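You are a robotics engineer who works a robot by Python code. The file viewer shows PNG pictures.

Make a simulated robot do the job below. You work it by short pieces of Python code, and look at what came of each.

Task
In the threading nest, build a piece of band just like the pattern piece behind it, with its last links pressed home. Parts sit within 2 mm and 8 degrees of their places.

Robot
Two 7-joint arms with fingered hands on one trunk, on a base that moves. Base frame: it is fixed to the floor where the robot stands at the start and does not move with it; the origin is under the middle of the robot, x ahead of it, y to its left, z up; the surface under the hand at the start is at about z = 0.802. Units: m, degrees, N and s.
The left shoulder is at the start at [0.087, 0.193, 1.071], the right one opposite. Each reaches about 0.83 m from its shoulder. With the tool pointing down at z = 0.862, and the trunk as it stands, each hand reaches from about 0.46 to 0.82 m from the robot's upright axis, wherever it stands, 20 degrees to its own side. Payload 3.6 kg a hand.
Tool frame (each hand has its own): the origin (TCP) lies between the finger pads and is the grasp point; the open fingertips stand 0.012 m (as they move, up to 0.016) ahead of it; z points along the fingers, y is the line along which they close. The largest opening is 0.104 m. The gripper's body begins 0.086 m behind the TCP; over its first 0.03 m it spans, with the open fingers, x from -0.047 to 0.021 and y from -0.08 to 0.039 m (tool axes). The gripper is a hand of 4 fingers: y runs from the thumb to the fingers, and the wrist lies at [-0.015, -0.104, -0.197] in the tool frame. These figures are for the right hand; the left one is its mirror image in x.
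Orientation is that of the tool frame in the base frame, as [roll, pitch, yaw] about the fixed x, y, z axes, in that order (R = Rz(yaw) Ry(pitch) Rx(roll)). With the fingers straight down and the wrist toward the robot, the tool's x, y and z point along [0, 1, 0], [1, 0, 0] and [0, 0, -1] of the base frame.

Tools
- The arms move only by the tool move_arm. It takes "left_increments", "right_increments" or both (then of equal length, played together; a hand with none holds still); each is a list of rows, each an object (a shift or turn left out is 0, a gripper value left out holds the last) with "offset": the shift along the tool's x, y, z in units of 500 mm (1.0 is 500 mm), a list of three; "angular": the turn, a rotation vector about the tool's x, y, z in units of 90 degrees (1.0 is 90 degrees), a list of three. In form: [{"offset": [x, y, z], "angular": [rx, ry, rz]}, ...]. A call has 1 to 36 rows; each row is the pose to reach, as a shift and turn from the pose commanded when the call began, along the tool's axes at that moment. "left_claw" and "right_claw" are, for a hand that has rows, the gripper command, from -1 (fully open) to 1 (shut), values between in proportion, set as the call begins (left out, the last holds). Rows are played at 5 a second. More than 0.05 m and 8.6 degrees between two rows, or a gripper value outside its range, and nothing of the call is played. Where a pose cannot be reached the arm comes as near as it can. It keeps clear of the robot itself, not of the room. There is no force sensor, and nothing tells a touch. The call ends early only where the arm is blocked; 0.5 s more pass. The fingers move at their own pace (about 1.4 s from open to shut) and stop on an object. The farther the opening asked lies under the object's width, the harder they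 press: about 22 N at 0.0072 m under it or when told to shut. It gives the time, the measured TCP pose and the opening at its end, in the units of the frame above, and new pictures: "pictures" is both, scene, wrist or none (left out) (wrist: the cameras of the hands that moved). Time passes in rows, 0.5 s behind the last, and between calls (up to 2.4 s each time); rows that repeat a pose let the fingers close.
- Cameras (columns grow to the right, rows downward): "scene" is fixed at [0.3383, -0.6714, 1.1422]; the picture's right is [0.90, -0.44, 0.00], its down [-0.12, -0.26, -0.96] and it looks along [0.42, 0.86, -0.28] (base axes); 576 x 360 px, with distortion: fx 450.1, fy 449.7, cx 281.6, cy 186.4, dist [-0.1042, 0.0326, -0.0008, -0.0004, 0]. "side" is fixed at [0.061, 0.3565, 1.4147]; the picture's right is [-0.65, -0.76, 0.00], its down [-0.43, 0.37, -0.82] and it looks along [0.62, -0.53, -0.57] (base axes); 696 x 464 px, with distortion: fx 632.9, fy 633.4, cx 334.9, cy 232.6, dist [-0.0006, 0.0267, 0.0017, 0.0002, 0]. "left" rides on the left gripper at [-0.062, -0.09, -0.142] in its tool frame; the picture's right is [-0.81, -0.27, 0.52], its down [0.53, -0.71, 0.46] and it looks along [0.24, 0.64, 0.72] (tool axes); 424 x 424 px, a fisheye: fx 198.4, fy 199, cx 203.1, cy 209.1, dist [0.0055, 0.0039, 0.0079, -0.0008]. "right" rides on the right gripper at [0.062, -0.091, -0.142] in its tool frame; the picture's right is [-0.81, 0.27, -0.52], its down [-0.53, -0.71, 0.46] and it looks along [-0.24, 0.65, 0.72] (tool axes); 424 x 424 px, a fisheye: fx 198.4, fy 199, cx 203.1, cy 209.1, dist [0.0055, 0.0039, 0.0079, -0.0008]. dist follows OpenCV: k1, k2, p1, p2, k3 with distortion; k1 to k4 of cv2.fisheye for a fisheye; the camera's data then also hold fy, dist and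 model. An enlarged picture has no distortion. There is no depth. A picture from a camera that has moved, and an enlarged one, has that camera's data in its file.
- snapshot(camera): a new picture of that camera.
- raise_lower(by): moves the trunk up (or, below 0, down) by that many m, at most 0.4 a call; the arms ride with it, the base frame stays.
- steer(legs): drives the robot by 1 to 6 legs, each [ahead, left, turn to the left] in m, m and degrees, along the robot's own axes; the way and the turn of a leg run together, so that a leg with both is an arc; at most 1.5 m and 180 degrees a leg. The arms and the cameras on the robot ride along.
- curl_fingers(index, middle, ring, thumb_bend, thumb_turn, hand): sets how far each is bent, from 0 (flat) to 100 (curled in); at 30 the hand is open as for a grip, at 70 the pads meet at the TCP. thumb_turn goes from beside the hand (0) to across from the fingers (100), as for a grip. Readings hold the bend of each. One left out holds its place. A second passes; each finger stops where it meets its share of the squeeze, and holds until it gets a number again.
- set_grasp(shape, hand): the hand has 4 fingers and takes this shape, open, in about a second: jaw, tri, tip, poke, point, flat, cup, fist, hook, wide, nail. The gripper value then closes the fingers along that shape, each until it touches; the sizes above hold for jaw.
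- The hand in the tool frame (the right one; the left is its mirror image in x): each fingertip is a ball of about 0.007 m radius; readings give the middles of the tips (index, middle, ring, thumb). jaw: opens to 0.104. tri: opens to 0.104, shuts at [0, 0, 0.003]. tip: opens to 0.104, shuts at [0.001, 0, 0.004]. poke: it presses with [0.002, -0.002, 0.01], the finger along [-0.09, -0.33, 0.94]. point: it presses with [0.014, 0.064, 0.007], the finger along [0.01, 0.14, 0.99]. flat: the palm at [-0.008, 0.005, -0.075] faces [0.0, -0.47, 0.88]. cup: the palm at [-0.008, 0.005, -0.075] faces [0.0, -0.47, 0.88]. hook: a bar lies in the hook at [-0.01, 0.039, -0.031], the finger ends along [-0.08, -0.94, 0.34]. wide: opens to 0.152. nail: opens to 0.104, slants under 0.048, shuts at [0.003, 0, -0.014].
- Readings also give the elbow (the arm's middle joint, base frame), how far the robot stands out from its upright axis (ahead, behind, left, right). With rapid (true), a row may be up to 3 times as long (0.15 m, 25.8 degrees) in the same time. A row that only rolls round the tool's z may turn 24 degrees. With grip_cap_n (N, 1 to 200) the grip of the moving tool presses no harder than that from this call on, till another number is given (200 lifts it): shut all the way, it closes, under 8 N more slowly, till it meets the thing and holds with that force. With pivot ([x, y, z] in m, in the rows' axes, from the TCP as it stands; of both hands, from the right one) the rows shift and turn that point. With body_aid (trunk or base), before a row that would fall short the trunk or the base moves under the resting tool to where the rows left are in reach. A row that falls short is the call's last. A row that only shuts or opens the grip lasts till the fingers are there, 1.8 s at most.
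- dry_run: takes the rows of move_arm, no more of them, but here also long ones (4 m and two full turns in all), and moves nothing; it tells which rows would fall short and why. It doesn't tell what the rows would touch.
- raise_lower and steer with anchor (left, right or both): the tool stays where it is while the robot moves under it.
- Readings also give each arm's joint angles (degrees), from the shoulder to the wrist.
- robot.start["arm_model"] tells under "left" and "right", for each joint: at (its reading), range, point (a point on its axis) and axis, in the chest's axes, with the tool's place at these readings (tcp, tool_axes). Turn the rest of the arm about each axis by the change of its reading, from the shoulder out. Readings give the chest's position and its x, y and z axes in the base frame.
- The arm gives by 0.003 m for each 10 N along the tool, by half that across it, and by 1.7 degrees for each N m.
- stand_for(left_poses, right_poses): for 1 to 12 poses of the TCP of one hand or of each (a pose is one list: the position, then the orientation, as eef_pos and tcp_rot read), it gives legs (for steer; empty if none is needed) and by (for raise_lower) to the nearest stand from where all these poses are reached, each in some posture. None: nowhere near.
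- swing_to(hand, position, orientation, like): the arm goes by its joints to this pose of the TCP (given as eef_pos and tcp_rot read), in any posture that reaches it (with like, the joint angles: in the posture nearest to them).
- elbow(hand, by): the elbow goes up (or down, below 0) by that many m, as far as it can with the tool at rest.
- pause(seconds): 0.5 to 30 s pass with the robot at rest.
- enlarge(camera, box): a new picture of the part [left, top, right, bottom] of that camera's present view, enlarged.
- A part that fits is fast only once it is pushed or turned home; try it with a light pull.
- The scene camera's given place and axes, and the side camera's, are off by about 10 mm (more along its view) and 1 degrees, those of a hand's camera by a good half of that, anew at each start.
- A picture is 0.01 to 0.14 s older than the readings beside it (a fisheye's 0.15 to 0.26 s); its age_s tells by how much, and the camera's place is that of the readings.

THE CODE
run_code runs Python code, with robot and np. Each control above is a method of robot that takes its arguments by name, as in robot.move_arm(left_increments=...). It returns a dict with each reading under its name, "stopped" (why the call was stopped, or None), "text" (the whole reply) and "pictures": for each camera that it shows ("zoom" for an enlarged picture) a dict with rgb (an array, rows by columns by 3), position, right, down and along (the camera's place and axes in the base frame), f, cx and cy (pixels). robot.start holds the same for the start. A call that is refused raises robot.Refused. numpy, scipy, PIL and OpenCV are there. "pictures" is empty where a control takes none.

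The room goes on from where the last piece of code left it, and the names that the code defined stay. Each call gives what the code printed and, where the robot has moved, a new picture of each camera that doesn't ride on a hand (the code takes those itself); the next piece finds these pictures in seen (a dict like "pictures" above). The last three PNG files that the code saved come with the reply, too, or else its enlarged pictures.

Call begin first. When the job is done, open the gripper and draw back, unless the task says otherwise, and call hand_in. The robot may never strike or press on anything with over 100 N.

Request:
begin()

```text
The code runs in /workdir/runs/start0.
time_s: 0.0
left_eef_pos: [0.4655, 0.1316, 1.1069]
left_tcp_rot: [179.9, 0.0, 90.0]
left_gripper_width: 0.104
left_shape: jaw
left_bend: [30.0, 30.0, 30.0, 30.0, 97.0]
left_fingertips: [[-0.0062, 0.0581, 0.003], [0.0114, 0.0584, 0.0038], [0.0276, 0.0601, 0.0002], [0.0005, -0.0585, 0.0018]]
left_joint angles: [134.7, 40.7, -53.1, 116.9, 79.6, -115.2, 67.3]
left_elbow: [0.3305, 0.3765, 1.134]
right_eef_pos: [0.5258, -0.2569, 1.0368]
right_tcp_rot: [-180.0, 0.0, 89.9]
right_gripper_width: 0.1036
right_shape: jaw
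right_bend: [30.0, 30.0, 30.0, 30.0, 97.0]
right_fingertips: [[0.0065, 0.0585, 0.0028], [-0.0113, 0.0591, 0.0039], [-0.0277, 0.0589, -0.0002], [0.0001, -0.0593, 0.0013]]
right_joint angles: [109.0, 54.5, -36.5, 113.0, -113.3, 106.2, -138.5]
right_elbow: [0.283, -0.4379, 1.0427]
trunk travel left (down, up): [-0.3, 0.236]
robot x, y, heading: [-0.002, 0.0036, -0.3]
stands out: [0.601, 0.284, 0.453, 0.515]
chest position: [0.0705, -0.0008, 1.0826]
chest axes: [[0.8266, 0.0, -0.5628], [0.0, 1.0, 0.0], [0.5628, 0.0, 0.8266]]
at 0 s; pictures: scene, side
```

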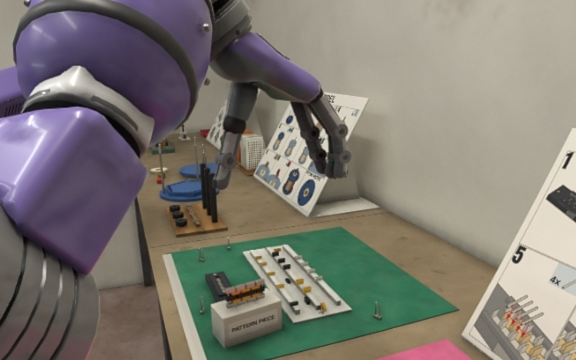

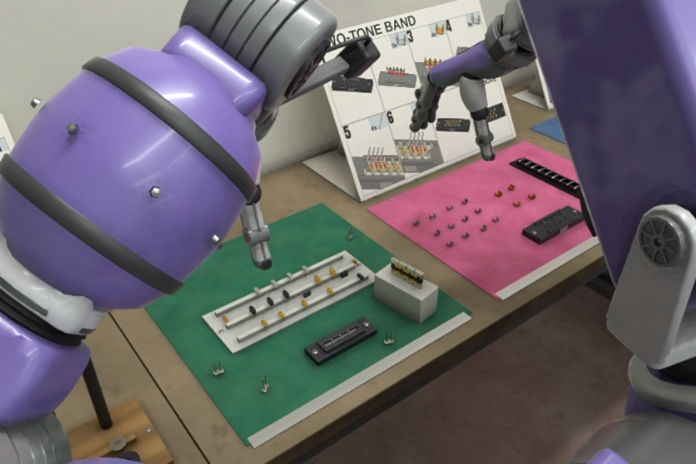

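```python
print({k:(v if k not in('pictures',) else list(v.keys())) for k,v in robot.start.items()})
from PIL import Image
def save(p,name,scale=1):
    im=Image.fromarray(np.asarray(p['rgb']).astype(np.uint8))
    if scale!=1: im=im.resize((int(im.width*scale),int(im.height*scale)),Image.LANCZOS)
    im.save(name)
r=robot.enlarge(camera='side',box=[190,230,450,400]); save(r['pictures']['zoom'],'a.png'); print(r['pictures']['zoom']['rgb'].shape)
r=robot.enlarge(camera='side',box=[320,0,520,200]); save(r['pictures']['zoom'],'b.png')
r=robot.enlarge(camera='scene',box=[180,230,380,355]); save(r['pictures']['zoom'],'c.png')
print(r['text'])
```

```text
{'stopped': None, 'text': 'time_s: 0.0\nleft_eef_pos: [0.4655, 0.1316, 1.1069]\nleft_tcp_rot: [179.9, 0.0, 90.0]\nleft_gripper_width: 0.104\nleft_shape: jaw\nleft_bend: [30.0, 30.0, 30.0, 30.0, 97.0]\nleft_fingertips: [[-0.0062, 0.0581, 0.003], [0.0114, 0.0584, 0.0038], [0.0276, 0.0601, 0.0002], [0.0005, -0.0585, 0.0018]]\nleft_joint angles: [134.7, 40.7, -53.1, 116.9, 79.6, -115.2, 67.3]\nleft_elbow: [0.3305, 0.3765, 1.134]\nright_eef_pos: [0.5258, -0.2569, 1.0368]\nright_tcp_rot: [-180.0, 0.0, 89.9]\nright_gripper_width: 0.1036\nright_shape: jaw\nright_bend: [30.0, 30.0, 30.0, 30.0, 97.0]\nright_fingertips: [[0.0065, 0.0585, 0.0028], [-0.0113, 0.0591, 0.0039], [-0.0277, 0.0589, -0.0002], [0.0001, -0.0593, 0.0013]]\nright_joint angles: [109.0, 54.5, -36.5, 113.0, -113.3, 106.2, -138.5]\nright_elbow: [0.283, -0.4379, 1.0427]\ntrunk travel left (down, up): [-0.3, 0.236]\nrobot x, y, heading: [-0.002, 0.0036, -0.3]\nstands out: [0.601, 0.284, 0.453, 0.515]\nchest position: [0.0705, -0.0008, 1.0826]\nchest axes: [[0.8266, 0.0, -0.5628], [0.0, 1.0, 0.0], [0.5628, 0.0, 0.8266]]', 'time_s': 0.0, 'left_eef_pos': [0.4655, 0.1316, 1.1069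], 'left_tcp_rot': [179.9, 0.0, 90.0], 'left_gripper_width': 0.104, 'left_shape': 'jaw', 'left_bend': [30.0, 30.0, 30.0, 30.0, 97.0], 'left_fingertips': [[-0.0062, 0.0581, 0.003], [0.0114, 0.0584, 0.0038], [0.0276, 0.0601, 0.0002], [0.0005, -0.0585, 0.0018]], 'left_joint angles': [134.7, 40.7, -53.1, 116.9, 79.6, -115.2, 67.3], 'left_elbow': [0.3305, 0.3765, 1.134], 'right_eef_pos': [0.5258, -0.2569, 1.0368], 'right_tcp_rot': [-180.0, 0.0, 89.9], 'right_gripper_width': 0.1036, 'right_shape': 'jaw', 'right_bend': [30.0, 30.0, 30.0, 30.0, 97.0], 'right_fingertips': [[0.0065, 0.0585, 0.0028], [-0.0113, 0.0591, 0.0039], [-0.0277, 0.0589, -0.0002], [0.0001, -0.0593, 0.0013]], 'right_joint angles': [109.0, 54.5, -36.5, 113.0, -113.3, 106.2, -138.5], 'right_elbow': [0.283, -0.4379, 1.0427], 'trunk travel left (down, up)': [-0.3, 0.236], 'robot x, y, heading': [-0.002, 0.0036, -0.3], 'stands out': [0.601, 0.284, 0.453, 0.515], 'chest position': [0.0705, -0.0008, 1.0826], 'chest axes': [[0.8266, 0.0, -0.5628], [0.0, 1.0, 0.0], [0.5628, 0.0, 0.8266]], 'pictures': ['scene', 'right', 'left', 'side'], 'arm_model': {'left': {'at': [134.74, 40.75, -53.05, 116.89, 79.6, -115.17, 67.35], 'range': [[-66.0, 170.0], [-23.0, 147.0], [-147.0, 147.0], [2.0, 144.0], [-164.0, 164.0], [-115.0, 115.0], [-172.0, 172.0]], 'point': [[0.02, 0.1246, 0.0], [0.02, 0.1926, 0.0], [0.0704, 0.2537, 0.0499], [0.1864, 0.3786, 0.1895], [0.1729, 0.3106, 0.2569], [0.1161, 0.1471, 0.3484], [0.1682, 0.1471, 0.3307]], 'axis': [[0.0, -1.0, 0.0], [-0.7039, 0.0, 0.7103], [-0.5381, -0.6527, -0.5333], [0.8412, -0.4554, -0.2915], [0.2902, 0.8352, -0.4671], [-0.2968, -0.3855, -0.8737], [-0.9468, -0.0002, 0.3217]], 'slides': [False, False, False, False, False, False, False], 'tcp': [0.3134, 0.1321, 0.2441], 'tool_axes': [[-0.0003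, 1.0, -0.0003], [0.8268, 0.0004, 0.5625], [0.5625, -0.0001, -0.8268]]}, 'right': {'at': [108.95, 54.54, -36.5, 113.0, -113.34, 106.18, -138.55], 'range': [[-66.0, 170.0], [-23.0, 147.0], [-147.0, 147.0], [2.0, 144.0], [-164.0, 164.0], [-115.0, 115.0], [-172.0, 172.0]], 'point': [[0.02, -0.1246, 0.0], [0.02, -0.1926, 0.0], [0.0714, -0.2689, 0.0176], [0.1969, -0.4367, 0.0855], [0.2109, -0.396, 0.1721], [0.2044, -0.2715, 0.3231], [0.2565, -0.2715, 0.3055]], 'axis': [[0.0, -1.0, 0.0], [0.3248, 0.0, -0.9458], [0.5486, -0.8146, 0.1884], [-0.8125, -0.4663, 0.3499], [-0.0329, 0.6359, 0.7711], [-0.2125, 0.7494, -0.6271], [0.9471, 0.0, -0.3209]], 'slides': [False, False, False, False, False, False, False], 'tcp': [0.4018, -0.2565, 0.219], 'tool_axes': [[-0.0001, 1.0, -0.0001], [0.8263, 0.0001, 0.5633], [0.5633, -0.0001, -0.8263]]}}}
(460, 696, 3)
2.79 times; it has an f, cx and cy of its own
at 0 s; pictures: a.png, b.png, c.png
```

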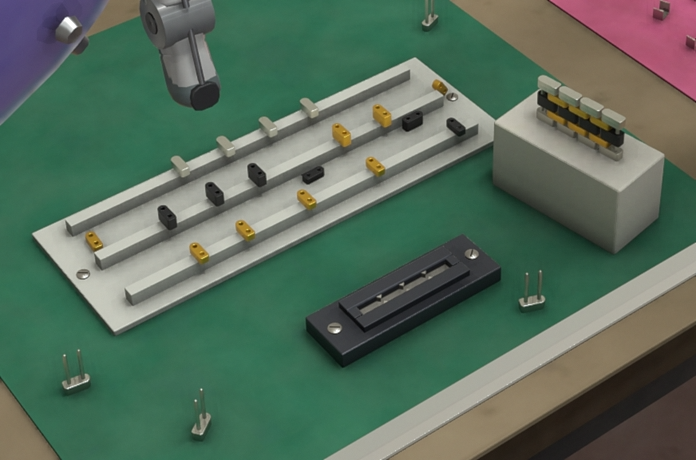

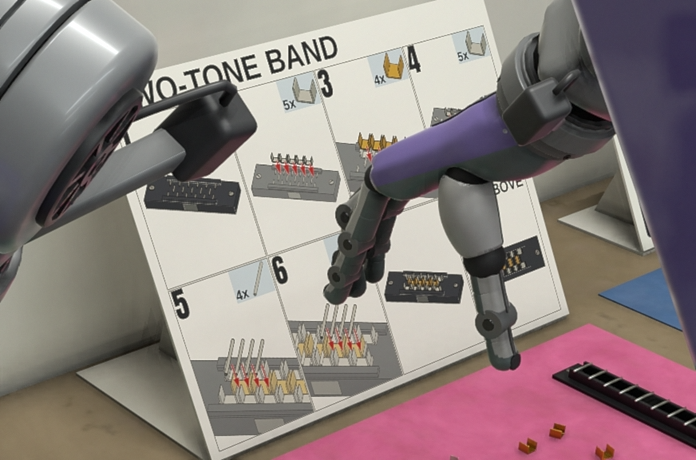

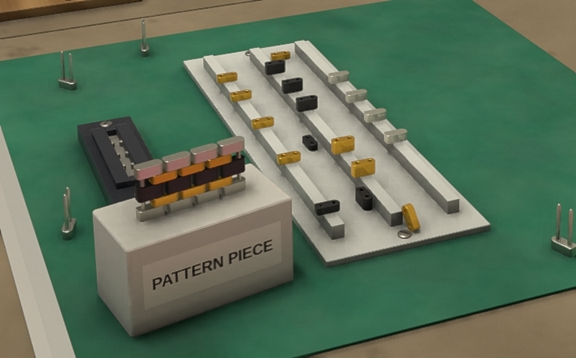

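```python
def zoom(cam,box,name,scale=1.5):
    r=robot.enlarge(camera=cam,box=box); p=r['pictures']['zoom']; save(p,name,scale); return p
z1=zoom('side',[370,245,450,298],'a.png')
z2=zoom('scene',[215,272,275,310],'b.png',2)
z3=zoom('side',[295,305,405,378],'c.png')
print({k:v for k,v in z1.items() if k!='rgb'})
print({k:v for k,v in robot.start['pictures']['left'].items() if k!='rgb'})
print({k:v for k,v in robot.start['pictures']['side'].items() if k!='rgb'})
```

```text
{'position': array([0.061 , 0.3565, 1.4147]), 'right': array([-0.6527, -0.7576,  0.    ]), 'down': array([-0.4341,  0.3739, -0.8196]), 'along': array([ 0.621 , -0.5349, -0.5729]), 'f': 5491.2, 'cx': -303.5, 'cy': -106.9, 'age_s': 0.04}
{'position': array([0.3757, 0.0683, 1.2501]), 'right': array([-0.2751, -0.8097, -0.5184]), 'down': array([-0.7135,  0.5334, -0.4544]), 'along': array([ 0.6444,  0.2448, -0.7245]), 'f': 198.4, 'cx': 203.1, 'cy': 209.1, 'fy': 199.0, 'dist': array([ 0.0055,  0.0039,  0.0079, -0.0008]), 'model': 'fisheye', 'age_s': 0.176}
{'position': array([0.061 , 0.3565, 1.4147]), 'right': array([-0.6527, -0.7576,  0.    ]), 'down': array([-0.4341,  0.3739, -0.8196]), 'along': array([ 0.621 , -0.5349, -0.5729]), 'f': 632.9, 'cx': 334.9, 'cy': 232.6, 'fy': 633.4, 'dist': array([-0.0006,  0.0267,  0.0017,  0.0002,  0.    ]), 'model': 'radial', 'age_s': 0.04}
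at 0 s; pictures: a.png, b.png, c.png
```

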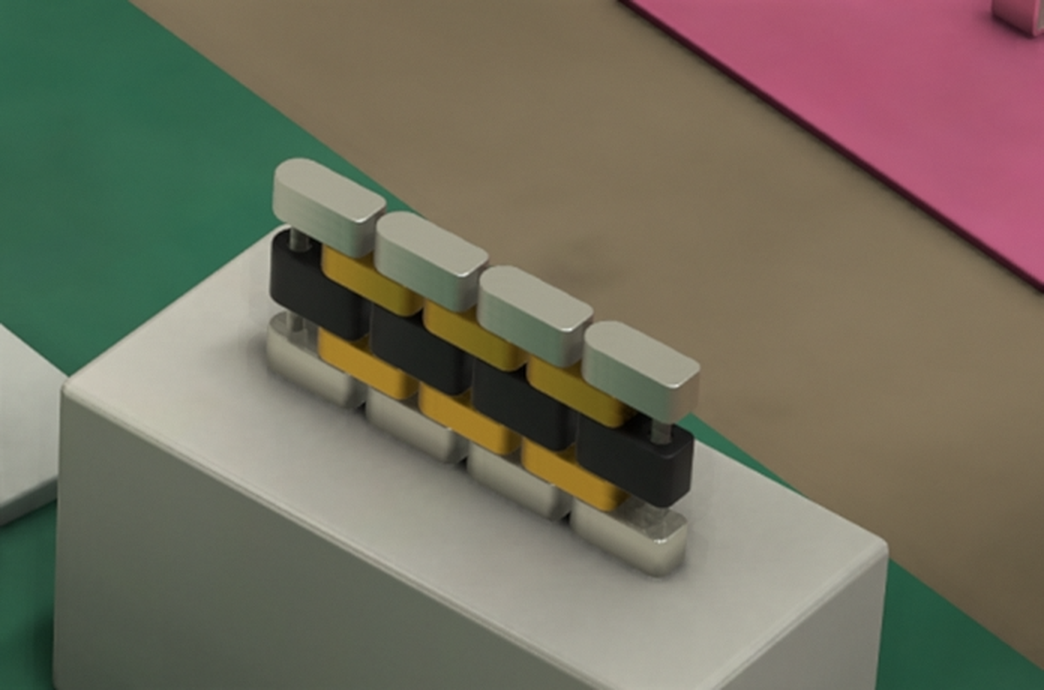

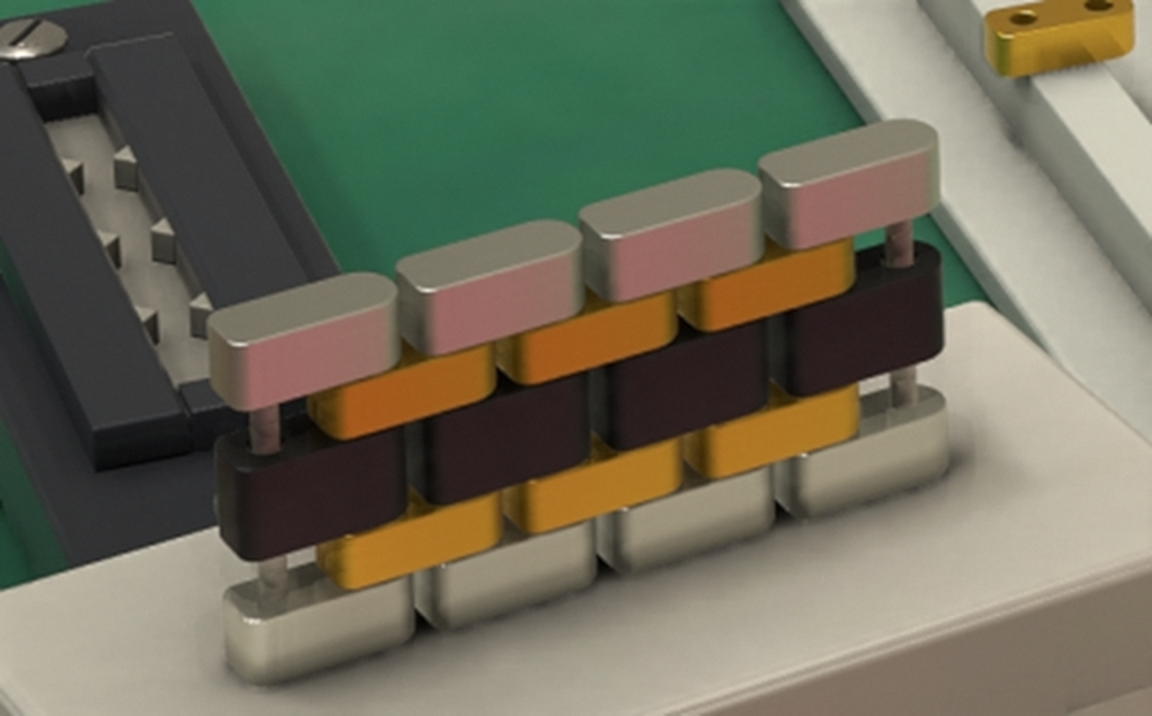

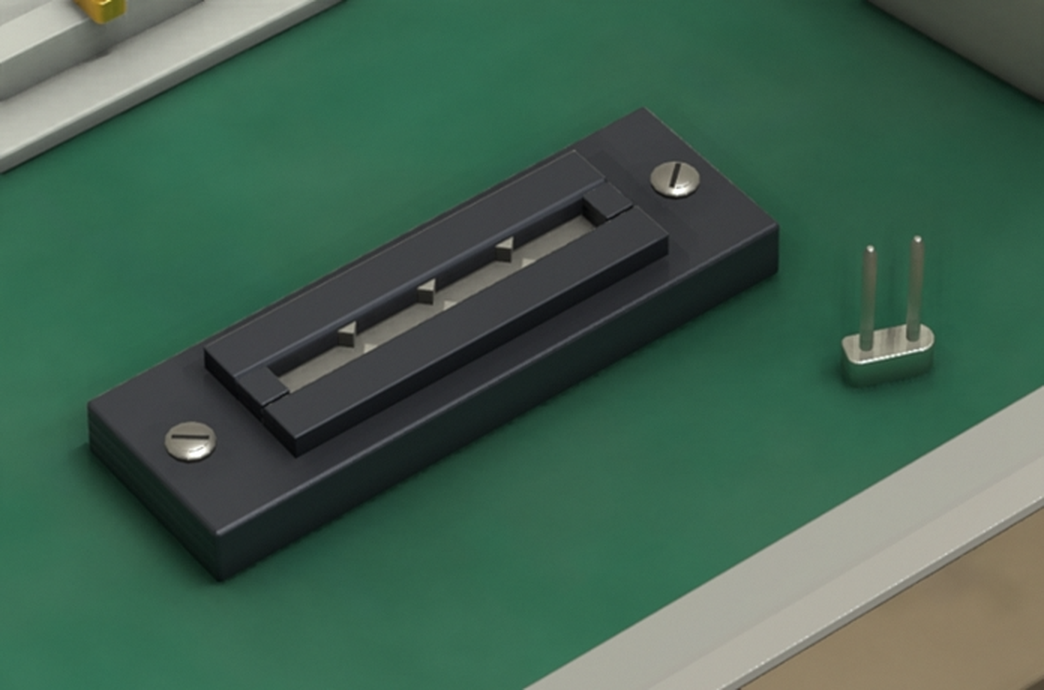

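```python
import time
zoom('side',[212,285,302,345],'a.png')
zoom('side',[280,252,370,312],'b.png')
zoom('scene',[270,265,345,320],'c.png',2)
```

```text
at 0 s; pictures: a.png, b.png, c.png
```

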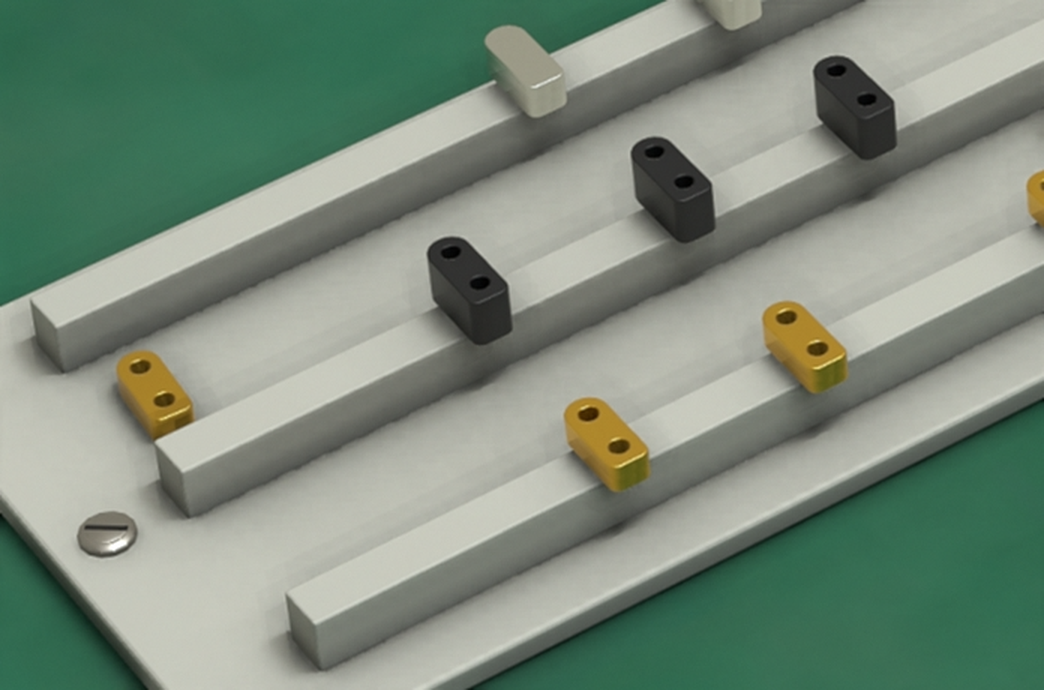

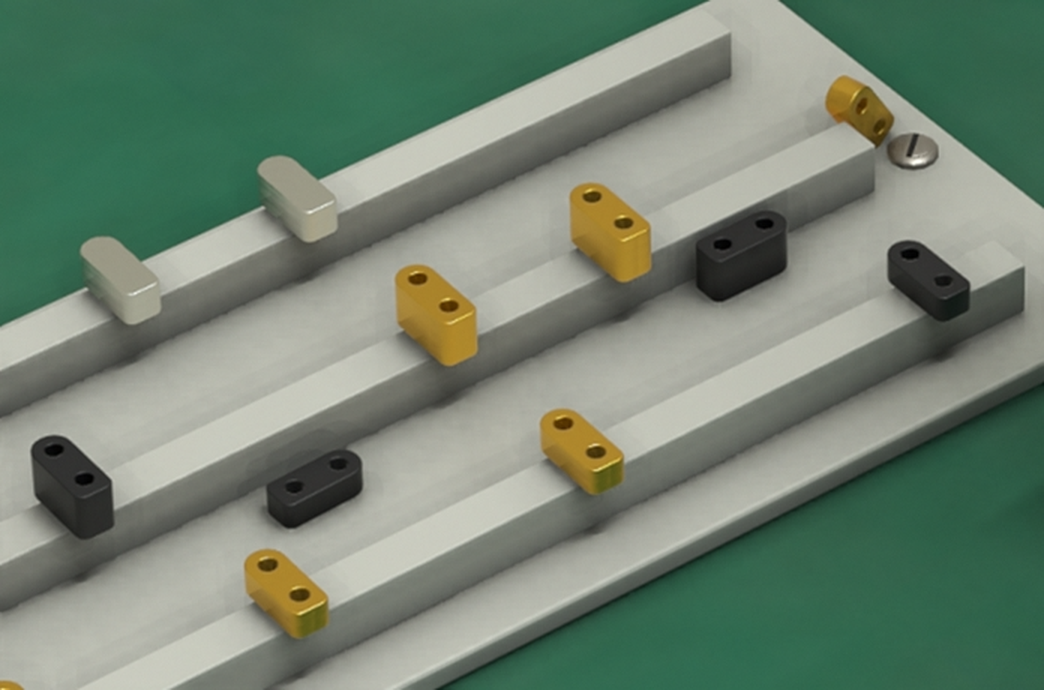

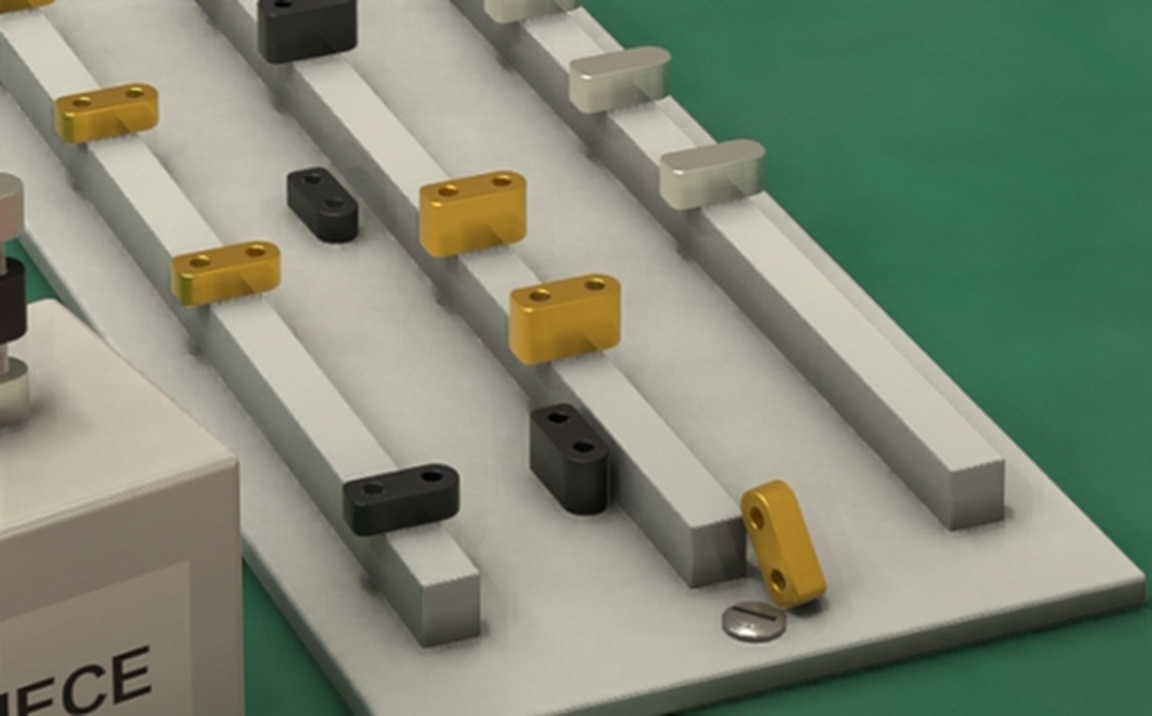

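```python
import cv2
from scipy.spatial.transform import Rotation as Rot
def ray(p,u,v):
    f=p['f']; fy=p.get('fy',f)
    if 'dist' in p and p.get('model') is not None:
        K=np.array([[f,0,p['cx']],[0,fy,p['cy']],[0,0,1.]])
        pt=np.array([[[u,v]]],float)
        if p['model']=='fisheye': x,y=cv2.fisheye.undistortPoints(pt,K,np.array(p['dist'],float))[0,0]
        else: x,y=cv2.undistortPoints(pt,K,np.array(p['dist'],float))[0,0]
    else: x,y=(u-p['cx'])/f,(v-p['cy'])/fy
    d=x*np.array(p['right'])+y*np.array(p['down'])+np.array(p['along'])
    return np.array(p['position'],float),d/np.linalg.norm(d)
def proj(p,X):
    X=np.atleast_2d(X)-np.array(p['position'])
    c=np.stack([X@np.array(p['right']),X@np.array(p['down']),X@np.array(p['along'])],1)
    f=p['f']; fy=p.get('fy',f)
    K=np.array([[f,0,p['cx']],[0,fy,p['cy']],[0,0,1.]])
    if 'dist' in p and p.get('model') is not None:
        if p['model']=='fisheye': o=cv2.fisheye.projectPoints(c[None],np.zeros(3),np.zeros(3),K,np.array(p['dist'],float))[0][0]
        else: o=cv2.projectPoints(c,np.zeros(3),np.zeros(3),K,np.array(p['dist'],float))[0][:,0]
    else: o=np.stack([c[:,0]/c[:,2]*f+p['cx'],c[:,1]/c[:,2]*fy+p['cy']],1)
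    return o
def onz(p,u,v,z):
    o,d=ray(p,u,v); return o+d*(z-o[2])/d[2]
def tri(rs):
    A=np.zeros((3,3));b=np.zeros(3)
    for o,d in rs:
        M=np.eye(3)-np.outer(d,d);A+=M;b+=M@o
    X=np.linalg.solve(A,b)
    return X,[float(np.linalg.norm(np.cross(X-o,d))) for o,d in rs]
np.set_printoptions(precision=4,suppress=True,linewidth=150)
S=robot.start['pictures']['side'];C=robot.start['pictures']['scene']
for n,(u,v),z in [('nest',(341,340),.815),('pinA',(218,372),.805),('pinB',(265,390),.805),('pinC',(389,342),.805),('pinD',(350,238),.805),('patt',(407,280),.85),('lean',(355,262),.81),('goldfloor',(226,319),.81),('cap1',(257,290),.815),('g1',(265,323),.815)]:
    print(n,onz(S,u,v,z))
# pattern pieces: triangulate
print(tri([ray(z1,660/1.5,432/1.5),ray(z2,265/2,430/2)]),tri([ray(z1,298/1.5,238/1.5),ray(z2,898/2,243/2)]))
print(tri([ray(z3,190/1.5,440/1.5),ray(z2,30/2,38/2)]))
save(robot.start['pictures']['left'],'a.png',2);save(robot.start['pictures']['right'],'b.png',2)
```

```text
nest [ 0.517 -0.047  0.815]
pinA [0.5841 0.1032 0.805 ]
pinB [0.5207 0.0749 0.805 ]
pinC [ 0.4795 -0.1002  0.805 ]
pinD [ 0.6937 -0.2216  0.805 ]
patt [ 0.5189 -0.1717  0.85  ]
lean [ 0.6352 -0.1796  0.81  ]
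goldfloor [0.6564 0.0441 0.81  ]
cap1 [ 0.6745 -0.0214  0.815 ]
g1 [0.6097 0.0105 0.815 ]
(array([ 0.5026, -0.1864,  0.8505]), [0.0048229252975539975, 0.004822925297553749]) (array([ 0.5524, -0.1809,  0.8503]), [0.0048832868987156094, 0.004883286898715585])
(array([ 0.5359, -0.0197,  0.7932]), [0.0033044340585441684, 0.0033044340585442])
at 0 s; pictures: a.png, b.png
```

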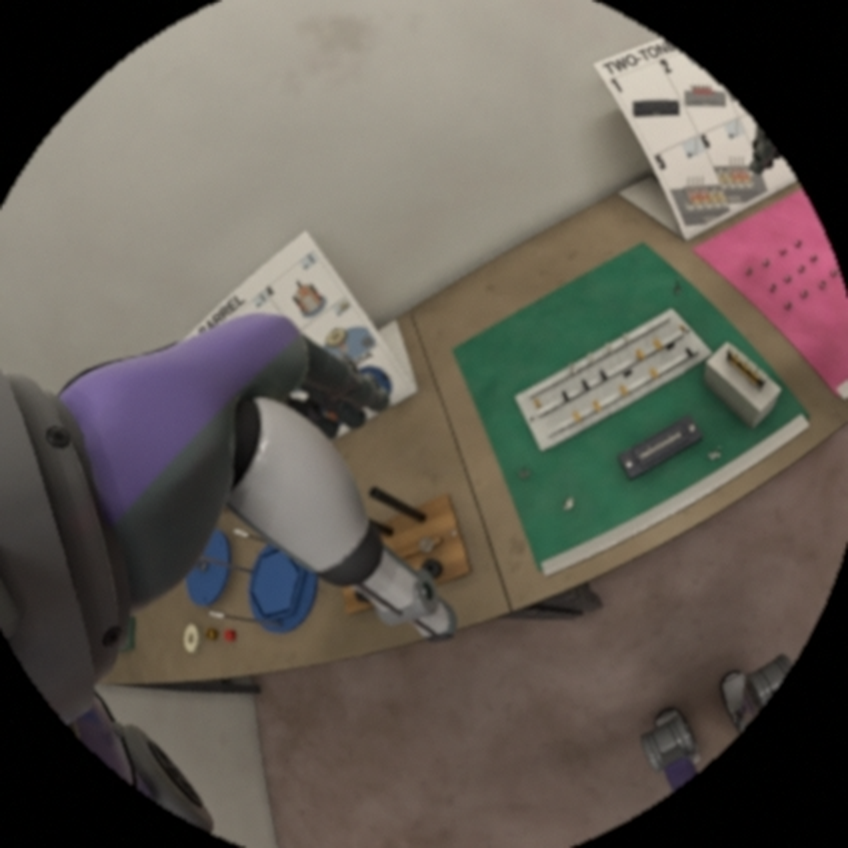

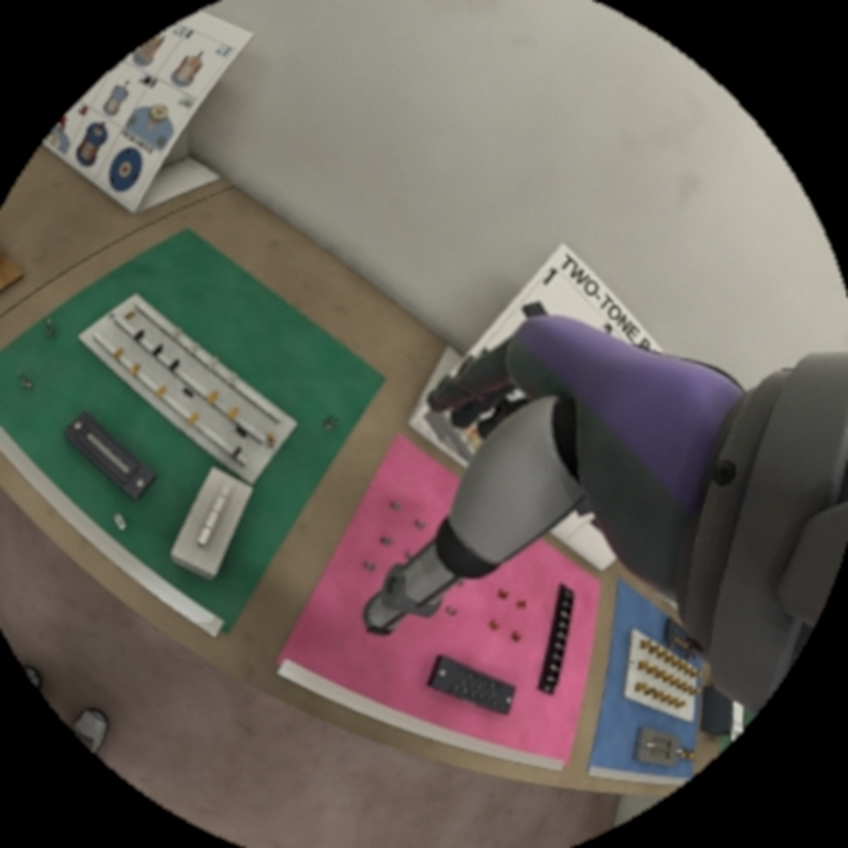

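```python
R0=np.array([[0,1,0],[1,0,0],[0,0,-1.]]).T
def Rz(a): return Rot.from_euler('z',a,degrees=True).as_matrix()
def Rx(a): return Rot.from_euler('x',a,degrees=True).as_matrix()
def Ry(a): return Rot.from_euler('y',a,degrees=True).as_matrix()
def rpy2R(r): return Rot.from_euler('xyz',r,degrees=True).as_matrix()
def R2rpy(R): return Rot.from_matrix(R).as_euler('xyz',degrees=True)
last=robot.start
def meas(h,r=None):
    r=r or last
    return np.array(r[h+'_eef_pos'],float),rpy2R(r[h+'_tcp_rot'])
cmd={h:list(meas(h)) for h in('left','right')}
cmd['left'][1]=R0.copy();cmd['right'][1]=R0.copy()
def rows_for(h,ways,step=0.03,astep=7,hold=0):
    p0,Rr=cmd[h]; p,R=p0,Rr; rows=[]
    for w in ways:
        q=np.array(w[0],float);Q=w[1] if w[1] is not None else R
        st=w[2] if len(w)>2 else step
        rv=Rot.from_matrix(R.T@Q).as_rotvec()
        n=int(max(1,np.ceil(np.linalg.norm(q-p)/st-1e-6),np.ceil(np.degrees(np.linalg.norm(rv))/astep-1e-6)))
        for i in range(1,n+1):
            pi=p+(q-p)*i/n;Ri=R@Rot.from_rotvec(rv*i/n).as_matrix()
            rows.append((pi,Ri))
        p,R=q,Q
    rows+= [rows[-1]]*hold
    return rows
def inc(h,rows):
    p0,Rr=cmd[h]
    return [{'offset':(Rr.T@(p-p0)/0.5).tolist(),'angular':(Rot.from_matrix(Rr.T@R).as_rotvec()/(np.pi/2)).tolist()} for p,R in rows]
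def path(h,ways,step=0.03,astep=7,hold=0,claw=None,cap=None,v=True):
    global last
    rows=rows_for(h,ways,step,astep,hold)
    while rows:
        ch,rows=rows[:36],rows[36:]
        kw={h+'_increments':inc(h,ch)}
        if claw is not None: kw[h+'_claw']=float(claw)
        if cap is not None: kw['grip_cap_n']=cap
        last=robot.move_arm(**kw)
        cmd[h]=[ch[-1][0].copy(),ch[-1][1].copy()]
        if last['stopped']:
            print('STOPPED',last['stopped']); print(last['text'][:600]); cmd[h]=list(meas(h)); break
    if v: show(h)
    return last
def show(h):
    p,R=meas(h)
    print(h,'pos',p,'err mm',np.round((p-cmd[h][0])*1e3,2),'rot err',np.round(np.degrees(Rot.from_matrix(R@cmd[h][1].T).as_rotvec()),2),'w',last[h+'_gripper_width'])
def go(h,p,R=None,**k): return path(h,[(p,R)],**k)
def dry(h,ways):
    rows=rows_for(h,ways,0.06,15)[:36]
    return robot.dry_run(**{h+'_increments':inc(h,rows)})['text']
print(dry('right',[([0.616,-0.117,1.0],R0),([0.616,-0.117,0.91],R0)]))
r=path('right',[([0.616,-0.117,1.0],R0),([0.616,-0.117,0.92],R0)])
print(r['text'])
def zat(cam,X,half,name=None,scale=1.5,asp=1.0):
    p=robot.snapshot(camera=cam)['pictures'][cam] if cam in('left','right') else robot.start['pictures'][cam]
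    u,v=proj(p,X)[0]
    r=robot.enlarge(camera=cam,box=[int(round(u-half*asp)),int(round(v-half)),int(round(u+half*asp)),int(round(v+half))])
    z=r['pictures']['zoom']
    if name: save(z,name,scale)
    return z
z=zat('right',[0.523,-0.055,0.81],42,'a.png',2.2)
print({k:v for k,v in z.items() if k!='rgb'},z['rgb'].shape)
```

```text
every row is in reach
right fingertips at the last pose, as now bent (base frame): [[0.674, -0.111, 0.907], [0.675, -0.128, 0.906], [0.675, -0.145, 0.91], [0.557, -0.117, 0.908]]
right pos [ 0.6172 -0.1179  0.9207] err mm [ 1.2 -0.9  0.7] rot err [-0.  -0.1 -0.1] w 0.1039
time_s: 2.2
left_eef_pos: [0.4656, 0.1315, 1.1069]
left_tcp_rot: [179.9, 0.0, 90.0]
left_gripper_width: 0.104
left_shape: jaw
left_bend: [30.0, 30.0, 30.0, 30.0, 97.0]
left_fingertips: [[-0.0062, 0.0581, 0.003], [0.0114, 0.0584, 0.0038], [0.0276, 0.0601, 0.0002], [0.0005, -0.0585, 0.0018]]
left_joint angles: [134.8, 40.7, -53.0, 116.9, 79.6, -115.2, 67.3]
left_elbow: [0.3313, 0.3799, 1.1339]
right_eef_pos: [0.6172, -0.1179, 0.9207]
right_tcp_rot: [179.9, 0.0, 89.9]
right_gripper_width: 0.1039
right_shape: jaw
right_bend: [30.0, 30.0, 30.0, 30.0, 97.0]
right_fingertips: [[0.0065, 0.0585, 0.0028], [-0.0113, 0.0591, 0.0039], [-0.0277, 0.0589, -0.0002], [0.0001, -0.0593, 0.0013]]
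right_joint angles: [108.8, 34.7, -60.1, 99.8, -131.2, 91.4, -126.9]
right_elbow: [0.3529, -0.3502, 1.0109]
right joints allow a turn about the tool's z of: [120.0, -40.0]
trunk travel left (down, up): [-0.3, 0.236]
robot x, y, heading: [-0.002, 0.0036, -0.3]
stands out: [0.692, 0.284, 0.453, 0.425]
chest position: [0.0706, -0.0009, 1.0824]
chest axes: [[0.8264, 0.0, -0.563], [0.0, 1.0, 0.0001], [0.563, 0.0, 0.8264]]
{'position': array([ 0.5254, -0.053 ,  1.061 ]), 'right': array([ 0.2754, -0.8106,  0.5168]), 'down': array([-0.7114, -0.5334, -0.4575]), 'along': array([ 0.6466, -0.2417, -0.7236]), 'f': 478.4, 'cx': 608.9, 'cy': -154.1, 'age_s': 0.176} (424, 424, 3)
at 2 s; pictures: scene, side, a.png
```

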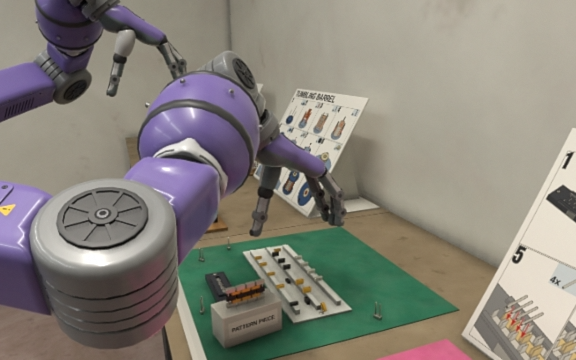

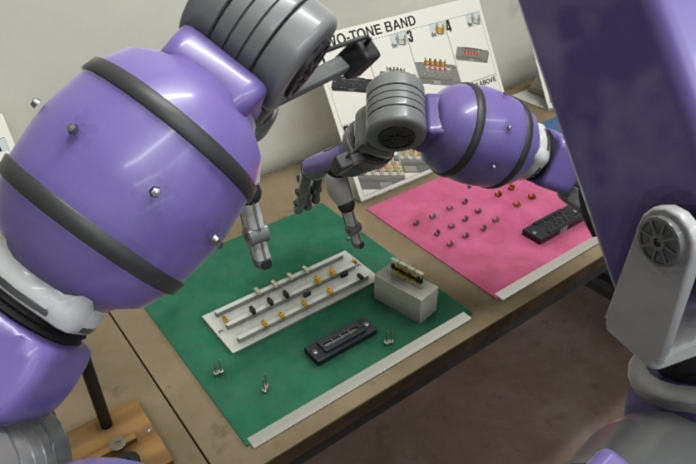

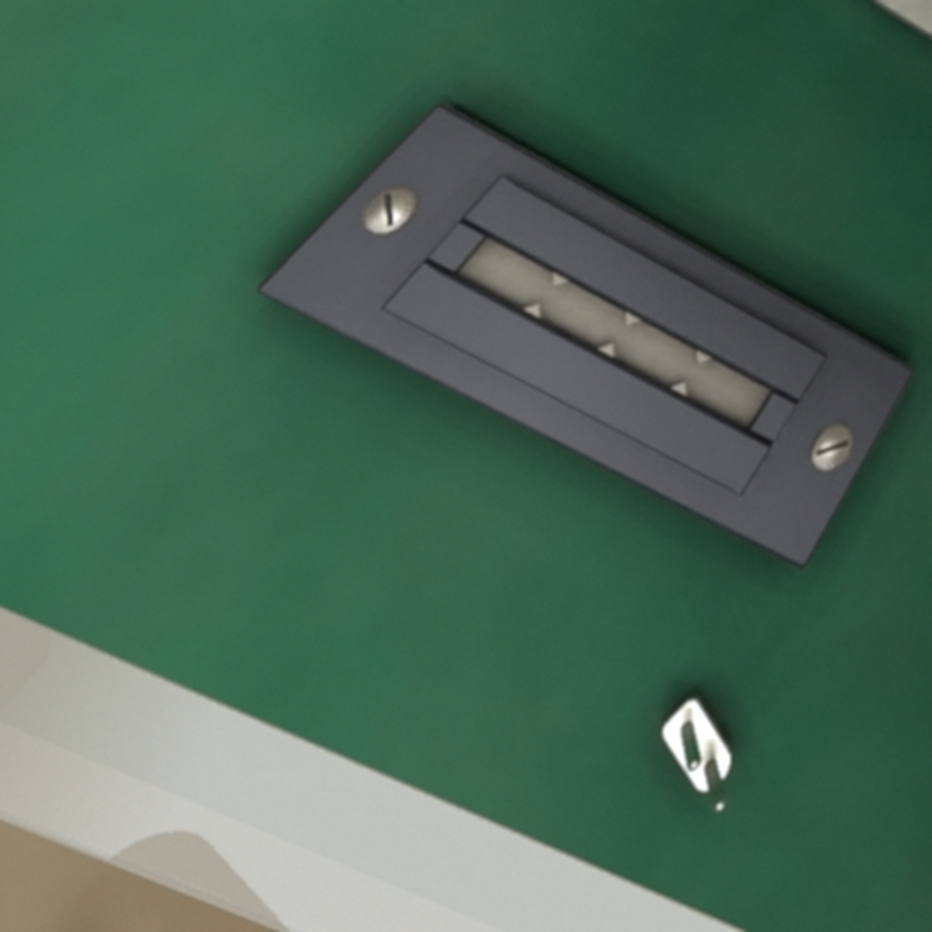

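```python
from PIL import ImageDraw
def rect(p,cx,cy,z,hx,hy,res=0.0001):
    # top view: up = +x, left = +y
    xs=cx+hx-np.arange(int(2*hx/res))*res; ys=cy+hy-np.arange(int(2*hy/res))*res
    XX,YY=np.meshgrid(xs,ys,indexing='ij')
    uv=proj(p,np.stack([XX.ravel(),YY.ravel(),np.full(XX.size,z)],1)).reshape(*XX.shape,2).astype(np.float32)
    return cv2.remap(np.asarray(p['rgb']).astype(np.uint8),uv[...,0],uv[...,1],cv2.INTER_CUBIC)
t=time.time()
z=zat('right',[0.523,-0.055,0.81],20);print(z['f'],time.time()-t)
im=rect(z,0.523,-0.055,0.812,0.015,0.04,0.00007)
Image.fromarray(im).save('a.png')
z=zat('right',[0.523,-0.055,0.81],9,'b.png',2);print(z['f'])
```

```text
1079.6 1.9405584335327148
1581.7
at 2 s; pictures: a.png, b.png
```

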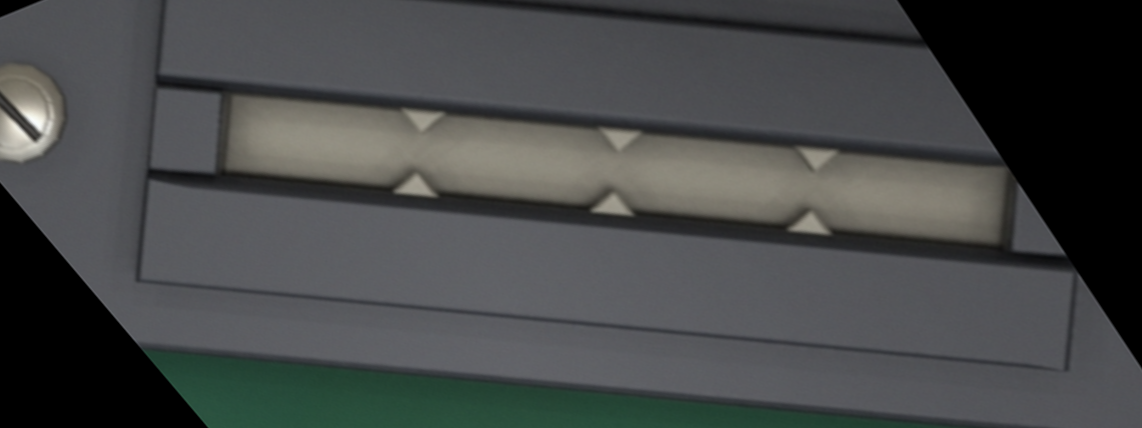

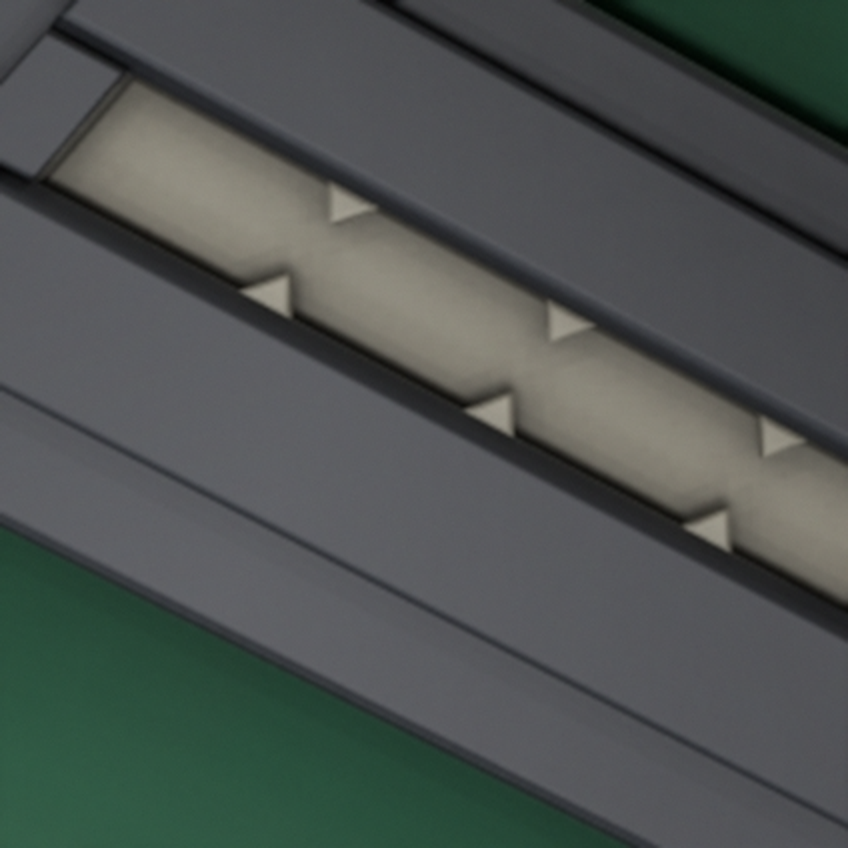

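```python
for h in('right','left'):
  for P in([0.62,-0.05,0.84],[0.525,-0.055,0.84]):
    out=[]
    for psi in(-150,-120,-90,-60,-30,0,30,60,90,120,150):
        t=dry(h,[([P[0],P[1],0.93],Rz(psi)@R0),(P,None)])
        out.append((psi,'ok' if t.startswith('every') else 'NO'))
    print(h,P,out)
print(dry('right',[([0.62,-0.05,0.93],Rz(90)@R0),([0.62,-0.05,0.83],None)]))
zs=robot.enlarge(camera='side',box=[195,245,385,360])['pictures']['zoom']
Image.fromarray(rect(zs,0.64,-0.06,0.815,0.06,0.14,0.00025)).save('a.png')
```

```text
right [0.62, -0.05, 0.84] [(-150, 'NO'), (-120, 'NO'), (-90, 'ok'), (-60, 'ok'), (-30, 'ok'), (0, 'ok'), (30, 'ok'), (60, 'NO'), (90, 'NO'), (120, 'NO'), (150, 'NO')]
right [0.525, -0.055, 0.84] [(-150, 'ok'), (-120, 'ok'), (-90, 'ok'), (-60, 'ok'), (-30, 'ok'), (0, 'ok'), (30, 'ok'), (60, 'NO'), (90, 'NO'), (120, 'NO'), (150, 'NO')]
left [0.62, -0.05, 0.84] [(-150, 'NO'), (-120, 'NO'), (-90, 'ok'), (-60, 'ok'), (-30, 'ok'), (0, 'NO'), (30, 'NO'), (60, 'NO'), (90, 'NO'), (120, 'NO'), (150, 'NO')]
left [0.525, -0.055, 0.84] [(-150, 'ok'), (-120, 'ok'), (-90, 'ok'), (-60, 'ok'), (-30, 'ok'), (0, 'ok'), (30, 'NO'), (60, 'NO'), (90, 'NO'), (120, 'NO'), (150, 'NO')]
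right hand would fall short: row 4, 5, 6, 7, 8 (row 4: joint 7 at its end (1 is at the shoulder); short by 0.013 m and 17.0 degrees; another posture of the arm reaches the last pose; with body_aid the robot looks for a place from which the rows are in reach)
right fingertips at the last pose, as now bent (base frame): [[0.614, 0.008, 0.827], [0.631, 0.009, 0.826], [0.648, 0.009, 0.83], [0.62, -0.109, 0.828]]
at 2 s; pictures: scene, side, a.png
```

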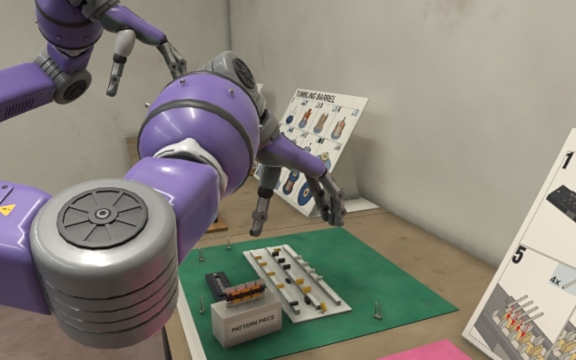

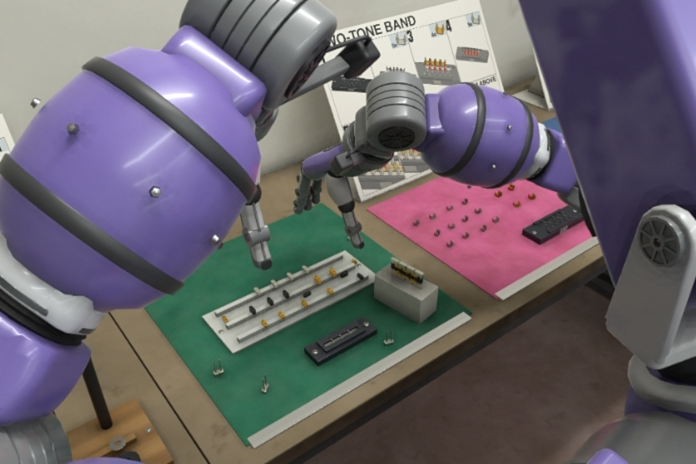

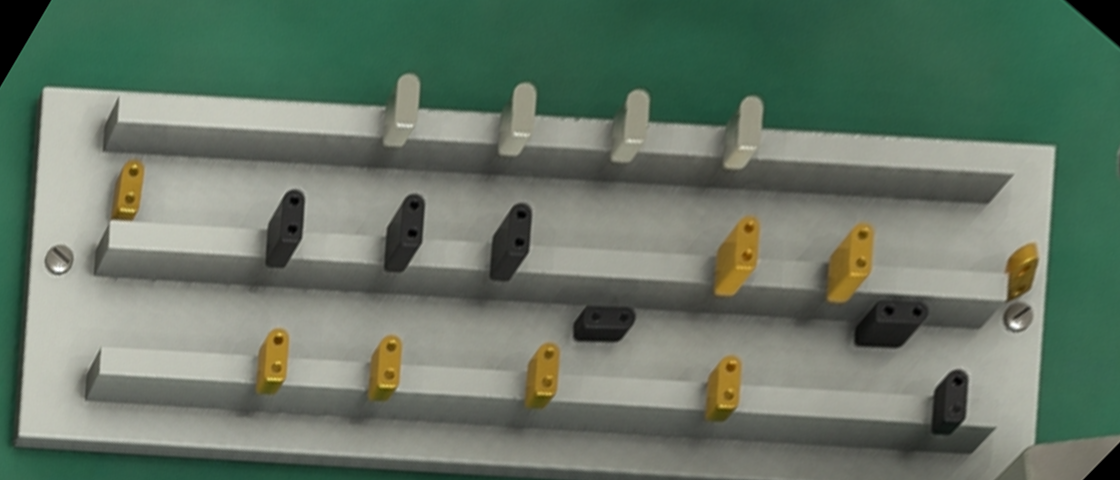

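```python
go('left',[0.44,0.33,1.10],R0)
def snap(cam): return robot.snapshot(camera=cam)['pictures'][cam]
def enl(cam,base,X,half,asp=1.0):
    u,v=proj(base,X)[0]
    H,W=base['rgb'].shape[:2]
    b=[int(round(u-half*asp)),int(round(v-half)),int(round(u+half*asp)),int(round(v+half))]
    if b[0]<0 or b[1]<0 or b[2]>W or b[3]>H: return None
    try: z=robot.enlarge(camera=cam,box=b)['pictures']['zoom']
    except robot.Refused as e: print(e); return None
    z['cam']=cam
    return z
views=[]
def collect(h,targets,half=24):
    b=snap(h); zs=[]
    for X in targets:
        z=enl(h,b,X,half)
        if z is not None: zs.append(z)
    views.append({'base':b,'z':zs,'pose':meas(h),'cmd':[c.copy() for c in cmd[h]],'h':h})
    return views[-1]
TG=[[0.65,0.01,0.812],[0.64,-0.06,0.812],[0.63,-0.14,0.812],[0.523,-0.055,0.81]]
go('right',[0.60,-0.17,0.94],R0); collect('right',TG,30)
go('right',[0.66,-0.16,0.92],R0); collect('right',TG,30)
def mosaic(v,cx,cy,z,hx,hy,res):
    im=rect(v['base'],cx,cy,z,hx,hy,res)
    for p in v['z']:
        q=dict(p);q['rgb']=np.full_like(p['rgb'],255)
        m=rect(q,cx,cy,z,hx,hy,res)[...,0]>250
        im[m]=rect(p,cx,cy,z,hx,hy,res)[m]
    return im
Image.fromarray(mosaic(views[0],0.60,-0.06,0.812,0.11,0.15,0.0003)).save('a.png')
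Image.fromarray(mosaic(views[1],0.60,-0.06,0.812,0.11,0.15,0.0003)).save('b.png')
print([z['f'] for z in views[1]['z']])
```

```text
left pos [0.44   0.3317 1.1001] err mm [0.  1.7 0.1] rot err [-0.1 -0.1  0. ] w 0.104
right pos [ 0.5998 -0.1711  0.9397] err mm [-0.2 -1.1 -0.3] rot err [-0.  -0.1 -0.1] w 0.1039
right pos [ 0.6597 -0.1597  0.9199] err mm [-0.3  0.3 -0.1] rot err [ 0.   0.1 -0.1] w 0.1039
[731.0, 911.7, 1069.1, 265.6]
at 6 s; pictures: scene, side, a.png, b.png
```

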